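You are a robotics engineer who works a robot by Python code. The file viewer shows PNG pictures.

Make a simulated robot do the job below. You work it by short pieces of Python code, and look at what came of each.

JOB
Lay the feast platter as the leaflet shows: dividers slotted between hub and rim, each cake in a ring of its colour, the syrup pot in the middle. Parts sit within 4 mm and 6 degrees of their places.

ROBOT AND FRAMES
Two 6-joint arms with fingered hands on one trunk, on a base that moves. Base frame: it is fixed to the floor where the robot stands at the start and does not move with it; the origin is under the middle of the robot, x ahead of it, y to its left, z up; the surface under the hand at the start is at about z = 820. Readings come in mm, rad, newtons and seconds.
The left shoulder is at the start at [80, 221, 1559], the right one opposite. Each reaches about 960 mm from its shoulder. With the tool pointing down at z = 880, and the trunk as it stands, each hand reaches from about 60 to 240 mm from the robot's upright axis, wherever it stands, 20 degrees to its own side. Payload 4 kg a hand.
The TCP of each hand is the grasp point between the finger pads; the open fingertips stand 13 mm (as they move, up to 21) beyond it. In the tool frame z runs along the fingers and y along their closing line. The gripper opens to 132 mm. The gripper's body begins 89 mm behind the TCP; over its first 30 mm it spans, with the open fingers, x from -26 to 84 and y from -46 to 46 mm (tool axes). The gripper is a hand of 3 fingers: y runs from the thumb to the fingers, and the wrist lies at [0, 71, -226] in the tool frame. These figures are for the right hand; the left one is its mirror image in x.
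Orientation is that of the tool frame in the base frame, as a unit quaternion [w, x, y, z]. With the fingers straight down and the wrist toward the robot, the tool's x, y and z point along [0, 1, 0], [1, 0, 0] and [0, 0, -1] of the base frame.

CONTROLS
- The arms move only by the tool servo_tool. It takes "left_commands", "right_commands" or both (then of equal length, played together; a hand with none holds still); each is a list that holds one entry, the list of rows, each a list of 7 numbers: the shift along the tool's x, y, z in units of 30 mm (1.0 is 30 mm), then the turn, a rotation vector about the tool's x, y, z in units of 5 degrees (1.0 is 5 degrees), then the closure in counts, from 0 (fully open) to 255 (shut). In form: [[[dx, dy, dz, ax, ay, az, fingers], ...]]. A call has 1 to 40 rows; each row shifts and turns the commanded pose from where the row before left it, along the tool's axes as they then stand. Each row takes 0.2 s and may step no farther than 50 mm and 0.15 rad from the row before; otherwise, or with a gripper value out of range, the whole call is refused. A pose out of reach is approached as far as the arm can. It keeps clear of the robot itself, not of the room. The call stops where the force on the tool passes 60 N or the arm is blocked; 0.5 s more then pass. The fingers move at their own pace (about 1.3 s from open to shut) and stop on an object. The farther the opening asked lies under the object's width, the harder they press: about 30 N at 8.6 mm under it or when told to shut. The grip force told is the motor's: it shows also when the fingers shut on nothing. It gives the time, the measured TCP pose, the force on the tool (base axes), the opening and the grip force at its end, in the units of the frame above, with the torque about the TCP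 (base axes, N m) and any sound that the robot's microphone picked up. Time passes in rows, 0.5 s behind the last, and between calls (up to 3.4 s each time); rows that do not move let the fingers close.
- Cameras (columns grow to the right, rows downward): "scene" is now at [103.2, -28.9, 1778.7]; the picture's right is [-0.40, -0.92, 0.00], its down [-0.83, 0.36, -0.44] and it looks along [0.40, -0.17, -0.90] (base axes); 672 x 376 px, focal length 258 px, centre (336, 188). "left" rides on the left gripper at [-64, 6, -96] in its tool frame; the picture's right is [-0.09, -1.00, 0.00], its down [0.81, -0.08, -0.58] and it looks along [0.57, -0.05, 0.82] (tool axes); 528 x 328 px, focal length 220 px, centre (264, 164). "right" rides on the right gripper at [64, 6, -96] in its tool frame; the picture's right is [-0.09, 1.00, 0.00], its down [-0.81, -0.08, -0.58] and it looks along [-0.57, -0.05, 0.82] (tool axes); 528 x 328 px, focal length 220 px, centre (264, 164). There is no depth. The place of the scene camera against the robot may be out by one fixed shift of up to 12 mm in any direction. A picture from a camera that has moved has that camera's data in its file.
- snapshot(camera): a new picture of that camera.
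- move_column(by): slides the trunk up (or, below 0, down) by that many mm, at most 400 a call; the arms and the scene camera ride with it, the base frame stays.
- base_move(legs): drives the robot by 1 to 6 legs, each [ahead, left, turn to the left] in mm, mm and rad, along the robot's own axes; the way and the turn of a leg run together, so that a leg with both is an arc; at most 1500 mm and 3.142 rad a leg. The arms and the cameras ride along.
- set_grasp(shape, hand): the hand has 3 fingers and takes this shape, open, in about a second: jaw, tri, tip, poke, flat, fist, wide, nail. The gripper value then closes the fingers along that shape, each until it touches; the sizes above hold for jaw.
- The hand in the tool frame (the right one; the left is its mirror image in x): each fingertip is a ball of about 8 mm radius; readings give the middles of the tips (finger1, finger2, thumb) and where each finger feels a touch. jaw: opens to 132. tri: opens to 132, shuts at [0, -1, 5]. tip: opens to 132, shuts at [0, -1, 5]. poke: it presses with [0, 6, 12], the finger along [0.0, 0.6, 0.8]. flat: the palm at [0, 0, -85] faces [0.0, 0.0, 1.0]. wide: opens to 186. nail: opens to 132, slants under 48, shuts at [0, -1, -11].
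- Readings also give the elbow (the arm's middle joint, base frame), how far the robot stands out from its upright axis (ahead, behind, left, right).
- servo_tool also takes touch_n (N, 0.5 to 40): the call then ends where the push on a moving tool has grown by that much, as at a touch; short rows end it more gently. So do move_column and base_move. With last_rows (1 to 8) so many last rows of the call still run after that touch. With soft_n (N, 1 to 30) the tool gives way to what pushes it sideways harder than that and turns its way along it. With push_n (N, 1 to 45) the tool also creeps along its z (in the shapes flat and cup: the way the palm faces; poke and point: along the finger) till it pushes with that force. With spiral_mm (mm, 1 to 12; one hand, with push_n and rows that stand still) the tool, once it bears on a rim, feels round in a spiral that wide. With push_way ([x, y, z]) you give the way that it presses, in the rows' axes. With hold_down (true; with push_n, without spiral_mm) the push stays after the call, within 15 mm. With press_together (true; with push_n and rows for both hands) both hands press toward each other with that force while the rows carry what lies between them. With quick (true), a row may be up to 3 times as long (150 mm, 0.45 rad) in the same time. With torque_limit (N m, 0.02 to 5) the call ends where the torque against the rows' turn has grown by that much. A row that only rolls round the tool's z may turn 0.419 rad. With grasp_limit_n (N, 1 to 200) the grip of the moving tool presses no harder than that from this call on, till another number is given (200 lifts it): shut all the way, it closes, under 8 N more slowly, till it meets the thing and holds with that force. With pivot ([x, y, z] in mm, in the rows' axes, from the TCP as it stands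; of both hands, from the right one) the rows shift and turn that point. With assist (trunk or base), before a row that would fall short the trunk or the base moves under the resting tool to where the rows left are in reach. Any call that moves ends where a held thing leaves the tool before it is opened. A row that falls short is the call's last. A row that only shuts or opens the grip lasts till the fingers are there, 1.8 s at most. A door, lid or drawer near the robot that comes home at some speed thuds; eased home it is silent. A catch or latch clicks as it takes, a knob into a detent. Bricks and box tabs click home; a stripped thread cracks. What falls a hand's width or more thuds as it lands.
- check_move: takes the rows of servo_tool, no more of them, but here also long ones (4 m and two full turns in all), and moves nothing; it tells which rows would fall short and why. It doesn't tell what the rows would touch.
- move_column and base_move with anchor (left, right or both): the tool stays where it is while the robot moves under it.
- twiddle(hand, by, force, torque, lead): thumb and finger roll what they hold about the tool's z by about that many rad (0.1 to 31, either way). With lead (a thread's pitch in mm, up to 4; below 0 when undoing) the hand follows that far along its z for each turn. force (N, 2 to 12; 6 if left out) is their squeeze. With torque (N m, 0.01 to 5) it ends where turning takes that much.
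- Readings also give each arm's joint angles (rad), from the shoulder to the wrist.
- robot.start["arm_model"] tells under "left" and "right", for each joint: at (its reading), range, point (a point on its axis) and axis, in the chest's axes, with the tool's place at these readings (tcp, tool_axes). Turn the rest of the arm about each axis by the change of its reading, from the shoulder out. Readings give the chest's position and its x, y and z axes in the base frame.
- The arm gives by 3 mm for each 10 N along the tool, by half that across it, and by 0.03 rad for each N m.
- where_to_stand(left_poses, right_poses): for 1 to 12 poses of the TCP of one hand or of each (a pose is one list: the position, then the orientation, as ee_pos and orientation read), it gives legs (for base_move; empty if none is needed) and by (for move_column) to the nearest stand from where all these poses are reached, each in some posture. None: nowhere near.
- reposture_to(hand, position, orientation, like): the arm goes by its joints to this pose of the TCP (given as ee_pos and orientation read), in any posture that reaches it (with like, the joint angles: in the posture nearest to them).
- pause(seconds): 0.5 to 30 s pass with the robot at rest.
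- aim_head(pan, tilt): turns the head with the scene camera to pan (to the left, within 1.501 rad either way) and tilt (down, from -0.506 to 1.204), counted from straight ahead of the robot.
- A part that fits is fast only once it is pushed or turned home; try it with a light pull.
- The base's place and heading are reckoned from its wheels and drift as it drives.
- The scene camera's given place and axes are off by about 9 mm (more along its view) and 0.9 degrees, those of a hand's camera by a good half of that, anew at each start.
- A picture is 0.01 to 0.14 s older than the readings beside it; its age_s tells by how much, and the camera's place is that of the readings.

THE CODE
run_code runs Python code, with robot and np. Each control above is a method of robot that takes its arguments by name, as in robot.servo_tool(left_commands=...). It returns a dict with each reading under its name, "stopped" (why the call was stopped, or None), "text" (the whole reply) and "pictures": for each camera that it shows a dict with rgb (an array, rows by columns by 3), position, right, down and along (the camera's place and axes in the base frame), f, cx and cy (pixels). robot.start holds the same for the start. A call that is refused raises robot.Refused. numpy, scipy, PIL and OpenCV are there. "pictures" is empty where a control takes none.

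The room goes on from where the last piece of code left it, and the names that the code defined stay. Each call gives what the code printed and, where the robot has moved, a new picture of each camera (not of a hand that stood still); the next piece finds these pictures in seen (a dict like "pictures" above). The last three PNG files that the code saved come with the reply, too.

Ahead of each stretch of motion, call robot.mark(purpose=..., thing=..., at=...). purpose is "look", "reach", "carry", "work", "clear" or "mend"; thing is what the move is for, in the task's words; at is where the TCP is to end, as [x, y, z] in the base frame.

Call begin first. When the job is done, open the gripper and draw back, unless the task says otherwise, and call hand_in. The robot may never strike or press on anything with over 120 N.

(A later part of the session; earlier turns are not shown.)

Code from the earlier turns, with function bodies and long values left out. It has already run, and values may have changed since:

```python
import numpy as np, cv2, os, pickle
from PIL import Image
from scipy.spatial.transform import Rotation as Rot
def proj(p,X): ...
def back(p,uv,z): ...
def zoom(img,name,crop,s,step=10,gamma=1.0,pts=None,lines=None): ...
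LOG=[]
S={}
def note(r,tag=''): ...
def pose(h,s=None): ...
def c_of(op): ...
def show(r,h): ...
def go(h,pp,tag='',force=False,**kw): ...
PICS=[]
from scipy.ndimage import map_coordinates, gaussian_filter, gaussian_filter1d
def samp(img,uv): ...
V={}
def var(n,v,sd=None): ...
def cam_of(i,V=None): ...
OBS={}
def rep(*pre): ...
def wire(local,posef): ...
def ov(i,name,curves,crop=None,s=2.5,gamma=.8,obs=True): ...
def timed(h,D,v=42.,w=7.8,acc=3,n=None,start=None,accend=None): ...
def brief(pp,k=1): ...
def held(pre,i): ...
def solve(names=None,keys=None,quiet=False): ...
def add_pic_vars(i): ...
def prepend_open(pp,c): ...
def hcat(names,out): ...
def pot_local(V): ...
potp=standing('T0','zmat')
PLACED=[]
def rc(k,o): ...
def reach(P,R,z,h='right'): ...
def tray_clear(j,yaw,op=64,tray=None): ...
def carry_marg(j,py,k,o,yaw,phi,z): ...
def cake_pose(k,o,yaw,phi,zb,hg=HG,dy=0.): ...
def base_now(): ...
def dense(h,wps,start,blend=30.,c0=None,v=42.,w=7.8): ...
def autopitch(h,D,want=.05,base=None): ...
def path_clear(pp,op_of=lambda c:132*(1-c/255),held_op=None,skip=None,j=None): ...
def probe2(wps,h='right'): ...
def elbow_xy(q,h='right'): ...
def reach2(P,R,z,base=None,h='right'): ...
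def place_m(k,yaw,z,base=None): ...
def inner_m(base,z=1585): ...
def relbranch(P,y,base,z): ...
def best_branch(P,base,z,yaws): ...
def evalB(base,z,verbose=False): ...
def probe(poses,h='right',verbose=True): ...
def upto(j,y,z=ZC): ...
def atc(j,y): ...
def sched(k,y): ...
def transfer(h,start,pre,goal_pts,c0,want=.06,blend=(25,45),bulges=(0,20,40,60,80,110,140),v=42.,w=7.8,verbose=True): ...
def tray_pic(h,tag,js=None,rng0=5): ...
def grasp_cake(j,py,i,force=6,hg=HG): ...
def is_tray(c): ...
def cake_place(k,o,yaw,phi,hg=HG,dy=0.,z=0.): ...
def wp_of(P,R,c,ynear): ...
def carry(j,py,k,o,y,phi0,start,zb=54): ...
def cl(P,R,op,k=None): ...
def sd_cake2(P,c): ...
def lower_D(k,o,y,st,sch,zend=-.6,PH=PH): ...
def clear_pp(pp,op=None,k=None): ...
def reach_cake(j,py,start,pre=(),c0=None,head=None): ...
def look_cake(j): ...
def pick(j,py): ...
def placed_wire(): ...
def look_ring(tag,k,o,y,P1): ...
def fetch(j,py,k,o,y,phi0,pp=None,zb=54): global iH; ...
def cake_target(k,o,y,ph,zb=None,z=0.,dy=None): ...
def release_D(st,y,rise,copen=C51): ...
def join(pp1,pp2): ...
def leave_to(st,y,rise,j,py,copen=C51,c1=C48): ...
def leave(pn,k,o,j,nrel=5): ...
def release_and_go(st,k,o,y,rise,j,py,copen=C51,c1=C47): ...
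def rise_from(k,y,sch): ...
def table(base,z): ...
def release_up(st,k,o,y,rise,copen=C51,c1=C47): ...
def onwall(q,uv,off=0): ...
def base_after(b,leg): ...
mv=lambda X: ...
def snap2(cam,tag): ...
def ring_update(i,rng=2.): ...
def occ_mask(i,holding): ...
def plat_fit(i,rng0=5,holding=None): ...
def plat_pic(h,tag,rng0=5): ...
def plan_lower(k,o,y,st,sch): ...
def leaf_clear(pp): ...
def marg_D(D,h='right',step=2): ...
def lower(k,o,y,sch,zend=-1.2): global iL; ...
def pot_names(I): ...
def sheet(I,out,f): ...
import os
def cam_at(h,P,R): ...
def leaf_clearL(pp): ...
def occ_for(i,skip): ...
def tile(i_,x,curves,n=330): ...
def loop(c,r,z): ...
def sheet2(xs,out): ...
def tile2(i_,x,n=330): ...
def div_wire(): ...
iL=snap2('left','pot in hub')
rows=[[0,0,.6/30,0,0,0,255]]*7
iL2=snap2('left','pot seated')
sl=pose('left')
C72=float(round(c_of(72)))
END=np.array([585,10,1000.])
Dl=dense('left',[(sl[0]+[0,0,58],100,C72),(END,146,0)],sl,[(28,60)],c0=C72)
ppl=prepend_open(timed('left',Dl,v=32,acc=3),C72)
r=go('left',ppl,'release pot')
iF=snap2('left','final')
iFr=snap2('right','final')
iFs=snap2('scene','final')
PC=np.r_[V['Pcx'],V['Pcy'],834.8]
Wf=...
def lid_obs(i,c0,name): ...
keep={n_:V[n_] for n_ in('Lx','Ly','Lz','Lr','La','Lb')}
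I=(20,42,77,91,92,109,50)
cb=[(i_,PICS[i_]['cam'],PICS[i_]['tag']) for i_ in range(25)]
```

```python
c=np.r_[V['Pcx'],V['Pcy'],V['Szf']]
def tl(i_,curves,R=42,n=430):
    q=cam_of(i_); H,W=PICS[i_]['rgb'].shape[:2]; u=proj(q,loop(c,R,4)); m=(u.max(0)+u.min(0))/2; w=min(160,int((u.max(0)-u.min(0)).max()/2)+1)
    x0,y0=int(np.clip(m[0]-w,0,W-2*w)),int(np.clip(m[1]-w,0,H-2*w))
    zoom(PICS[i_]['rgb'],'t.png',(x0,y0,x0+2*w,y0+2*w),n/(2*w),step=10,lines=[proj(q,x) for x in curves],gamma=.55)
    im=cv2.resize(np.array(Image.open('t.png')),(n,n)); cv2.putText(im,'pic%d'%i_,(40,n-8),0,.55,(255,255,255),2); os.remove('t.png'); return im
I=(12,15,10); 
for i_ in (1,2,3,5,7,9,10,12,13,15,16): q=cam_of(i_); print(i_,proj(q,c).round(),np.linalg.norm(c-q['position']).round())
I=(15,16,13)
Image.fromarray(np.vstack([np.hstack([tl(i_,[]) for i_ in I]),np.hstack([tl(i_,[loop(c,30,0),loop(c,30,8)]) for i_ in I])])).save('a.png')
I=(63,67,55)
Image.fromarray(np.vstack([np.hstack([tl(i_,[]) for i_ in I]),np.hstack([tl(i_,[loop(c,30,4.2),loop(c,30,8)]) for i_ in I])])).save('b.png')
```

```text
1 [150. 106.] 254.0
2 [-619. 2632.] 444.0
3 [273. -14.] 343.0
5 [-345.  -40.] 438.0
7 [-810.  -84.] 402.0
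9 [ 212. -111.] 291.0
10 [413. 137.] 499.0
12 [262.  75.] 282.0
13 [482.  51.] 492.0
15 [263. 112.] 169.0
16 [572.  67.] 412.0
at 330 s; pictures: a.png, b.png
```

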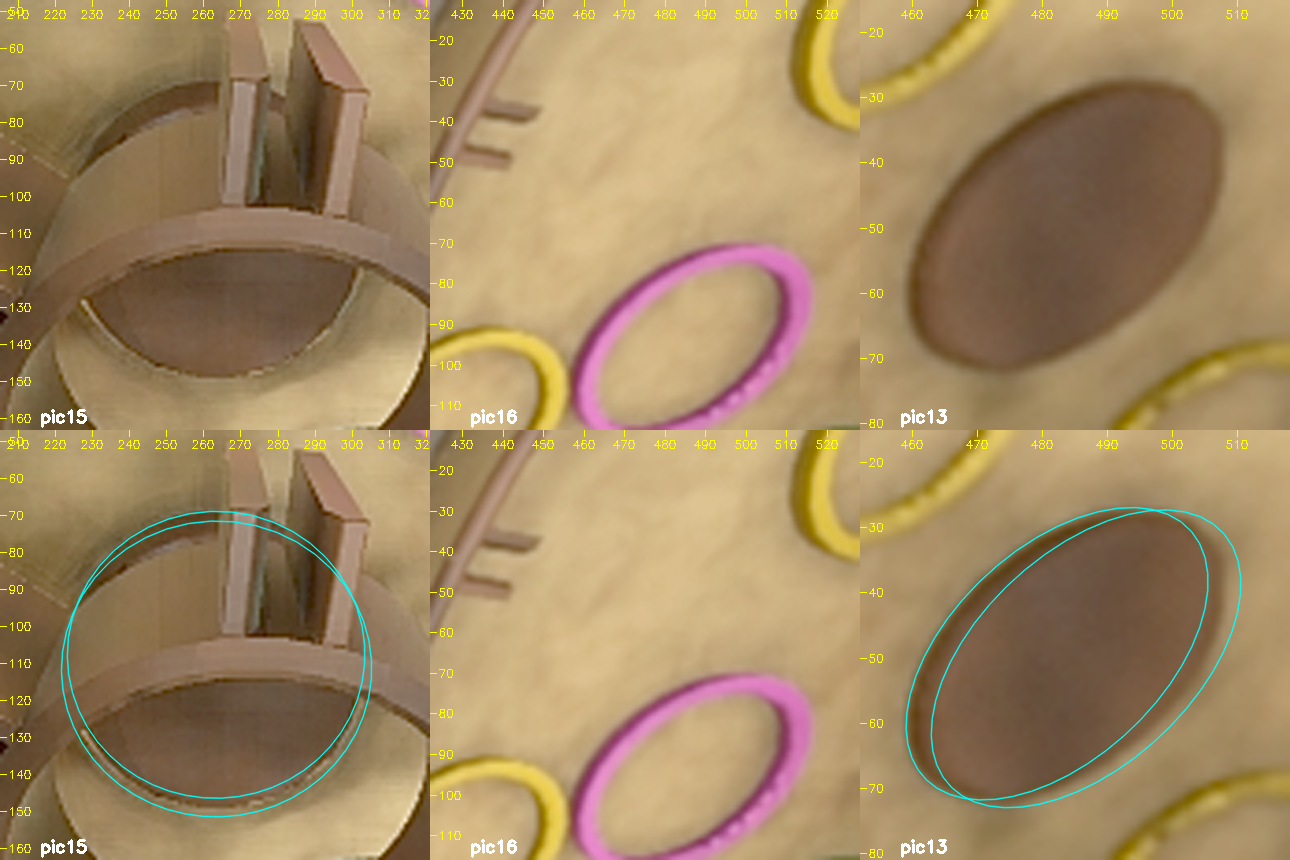

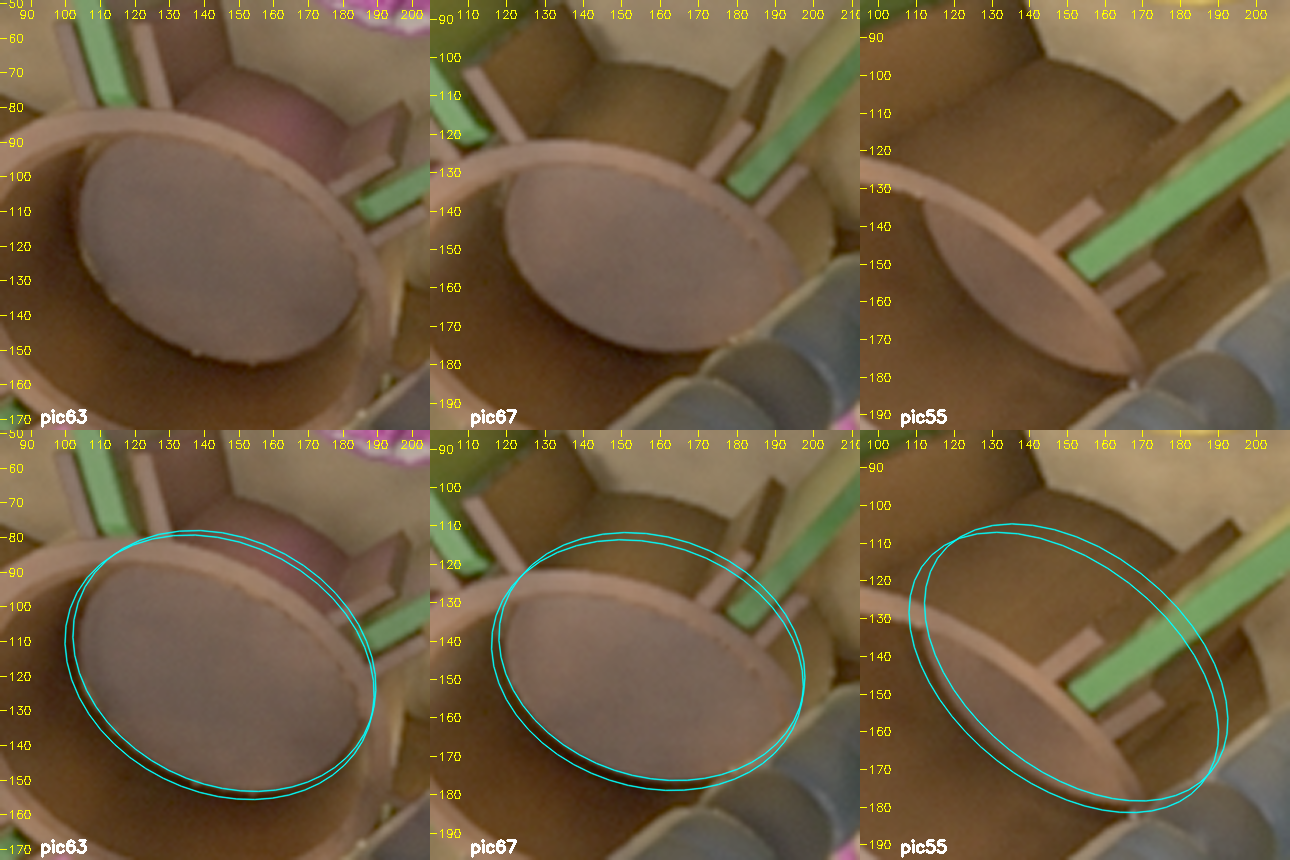

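```python
def tl2(i_,curves,R=40,n=430,lo=None):
    q=cam_of(i_); H,W=PICS[i_]['rgb'].shape[:2]; u=proj(q,loop(c,R,4)); m=(u.max(0)+u.min(0))/2; w=min(160,int((u.max(0)-u.min(0)).max()/2)+1)
    x0,y0=int(np.clip(m[0]-w,0,W-2*w)),int(np.clip(m[1]-w,0,H-2*w))
    im=PICS[i_]['rgb'].astype(float); cr=im[y0:y0+2*w,x0:x0+2*w]; a,b=np.percentile(cr,1),np.percentile(cr,72); im=np.clip((im-a)/(b-a)*255,0,255).astype(np.uint8)
    zoom(im,'t.png',(x0,y0,x0+2*w,y0+2*w),n/(2*w),step=10,lines=[proj(q,x) for x in curves])
    o=cv2.resize(np.array(Image.open('t.png')),(n,n)); d=c-q['position']; cv2.putText(o,'pic%d  %.0f deg off vertical'%(i_,np.degrees(np.arctan2(np.hypot(*d[:2]),-d[2]))),(40,n-8),0,.55,(0,0,255),2); os.remove('t.png'); return o
I=(1,10,13)
Image.fromarray(np.vstack([np.hstack([tl2(i_,[]) for i_ in I]),np.hstack([tl2(i_,[loop(c,30,0),loop(c,30,4.2)]) for i_ in I])])).save('a.png')
print([(i_,PICS[i_]['tag'],PICS[i_]['S']['left_ee_pos']) for i_ in(7,19)])
for L in LOG[:14]: print(L['tag'],L['r'].get('left_ee_pos'),L['r'].get('left_wrist_force'))
rep('hub_','zmat','Sb')
# pot on the mat from the side, with the model as fitted
V['pot_h']=61.85; V['T0x'],V['T0y']=843.08,146.53
for i_ in(29,42,46): OBS.pop((i_,'pot'),None)
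sheet((29,42,46),'b.png',lambda:wire(pot_local,potp))
```

```text
[(7, 'hub gripped', [491.7, 178.4, 856.1]), (19, 'hub seated', [487.0, -214.3, 858.5])]
start [600.7, 220.3, 942.0] [-0.4, 1.3, 0.9]
leaflet [600.4, 220.3, 941.5] [-0.1, 0.1, -0.1]
leaflet [600.2, 220.3, 941.6] [-0.2, 0.1, -0.7]
over hub [489.8, 186.0, 932.0] [-0.1, 0.6, 0.1]
hub gripped [491.7, 178.4, 856.1] [1.1, 0.0, -0.4]
hub lifted [354.2, -141.0, 1012.7] [-0.1, -0.2, 0.1]
drive [484.2, -213.1, 1012.2] [0.1, -0.6, 0.1]
column [485.0, -212.4, 895.2] [-0.6, 0.4, -1.4]
hub above boss [488.8, -214.6, 866.8] [-0.3, -0.3, -0.4]
hub down [487.0, -214.3, 858.5] [0.9, -0.6, 0.7]
over D4 [677.0, 304.1, 906.1] [0.4, 0.9, -0.2]
D4 gripped [675.9, 303.4, 861.8] [-0.7, -0.5, -0.4]
D4 hover [596.9, -185.1, 909.2] [0.6, 0.9, 0.3]
insert 0 [596.8, -183.3, 862.9] [0.3, 0.6, 1.5]
hub_ro=36.04(0.09) hub_h=39.77(0.16) hub_rf=48.09(0.09) hub_g=2.68(0.04) hub_t=3.95(0.05) hub_hf=39.78(0.15)
zmat=827.72(1.06)
Sbr=30.03(0.06) Sbh=4.22(0.29) Sbx=0.12(0.08) Sby=0.00(0.06)
at 330 s; pictures: a.png, b.png
```

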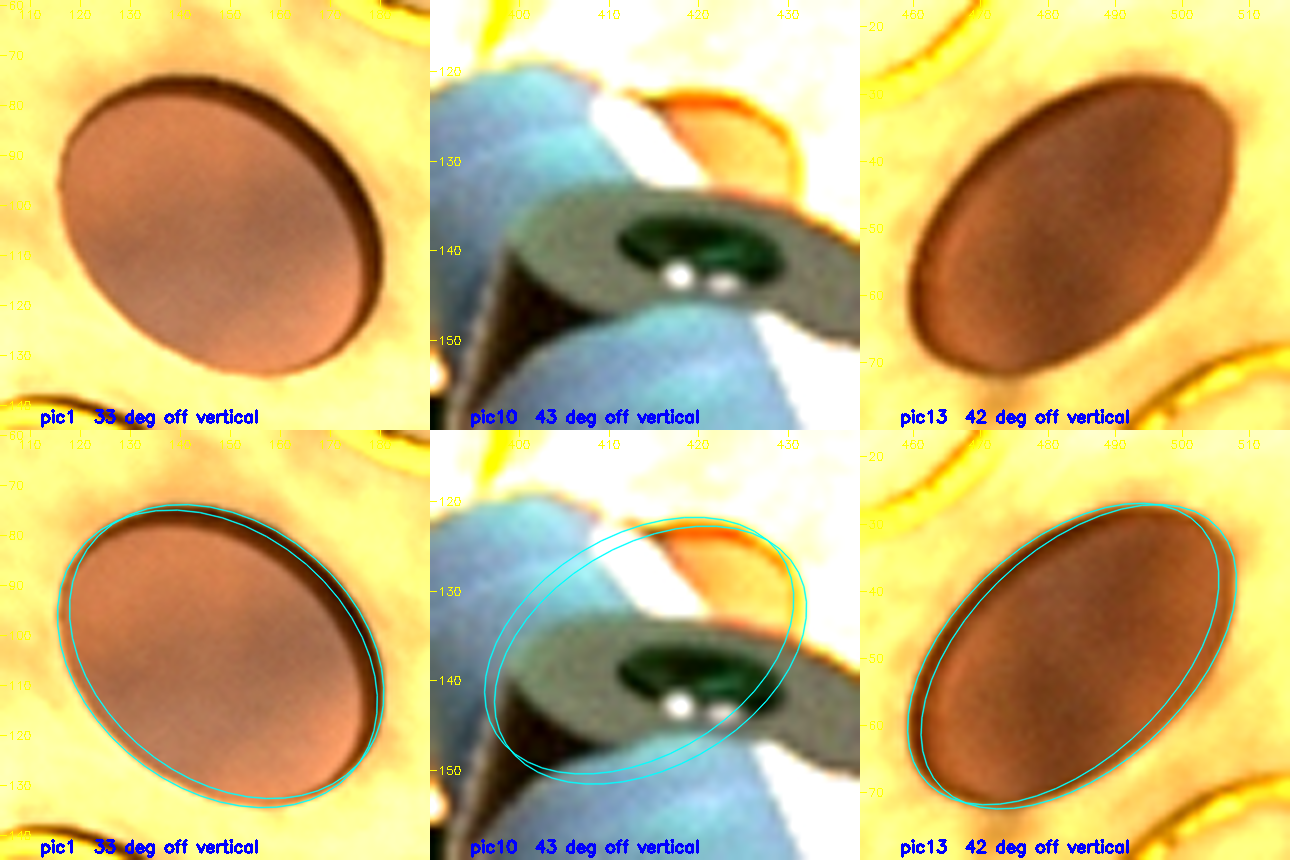

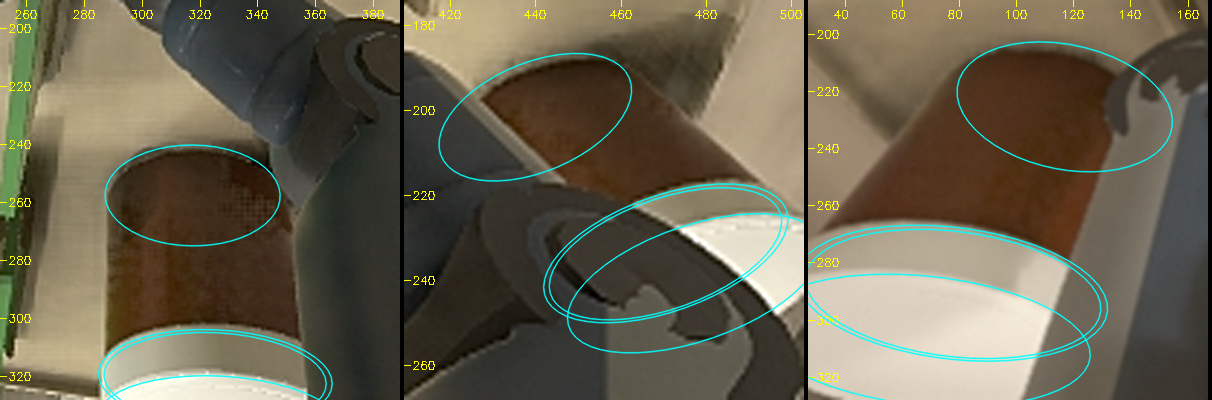

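```python
qf,q0=cam_of(iFs),cam_of(17)
print('leaflet foot now',back(qf,np.array([[193.5,210.],[304.5,166]]),822).round().tolist())
tray=back(qf,np.array([[304,134.],[380,104.5],[447,194],[362,239]]),828); mat=back(qf,np.array([[178,191.],[210,323]]),828)
leaf=back(qf,np.array([[193.5,210.],[304.5,166]]),822)
ov(17,'a.png',[np.r_[tray,tray[:1]],mat,leaf],crop=(120,70,520,320),s=3,obs=False)
print(S['left_opening'],S['right_opening'],S['left_ee_pos'],S['right_ee_pos'])
```

```text
leaflet foot now [[746.0, -19.0, 822.0], [657.0, -428.0, 822.0]]
132.1 130.9 [586.6, 10.6, 1000.8] [411.0, -439.9, 974.3]
at 330 s; pictures: a.png
```

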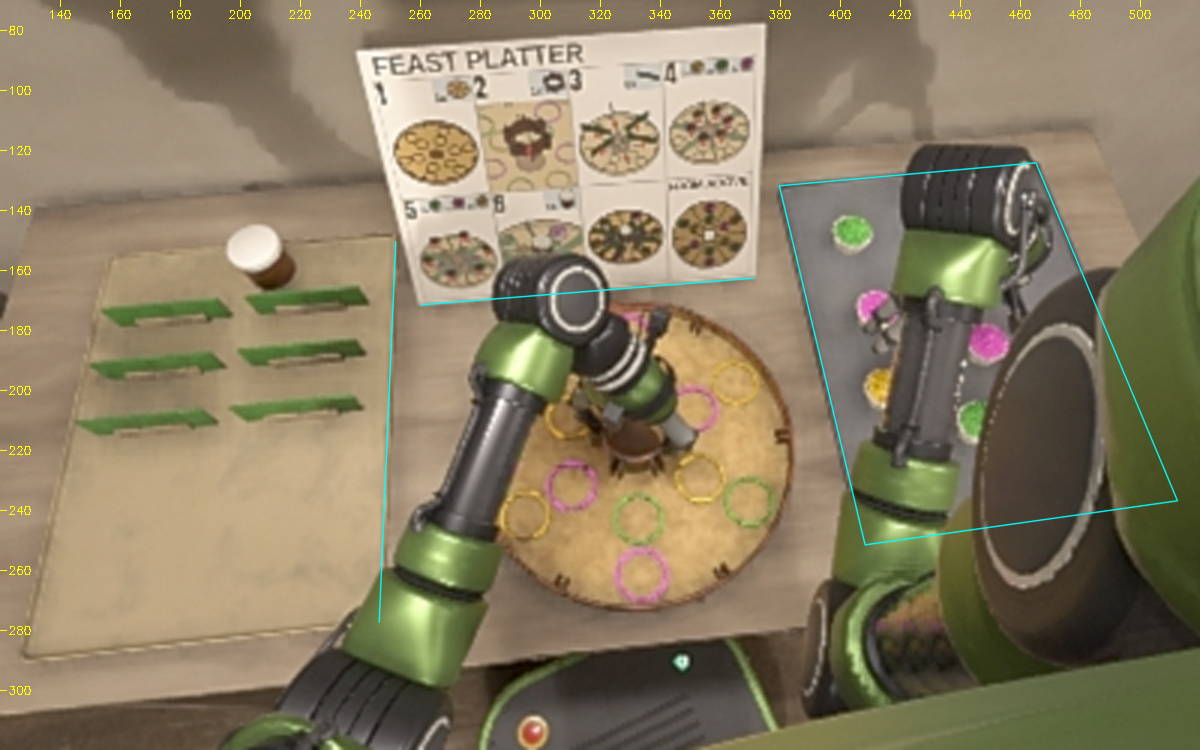

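Request:
hand_in()

```text
Handed in.
```

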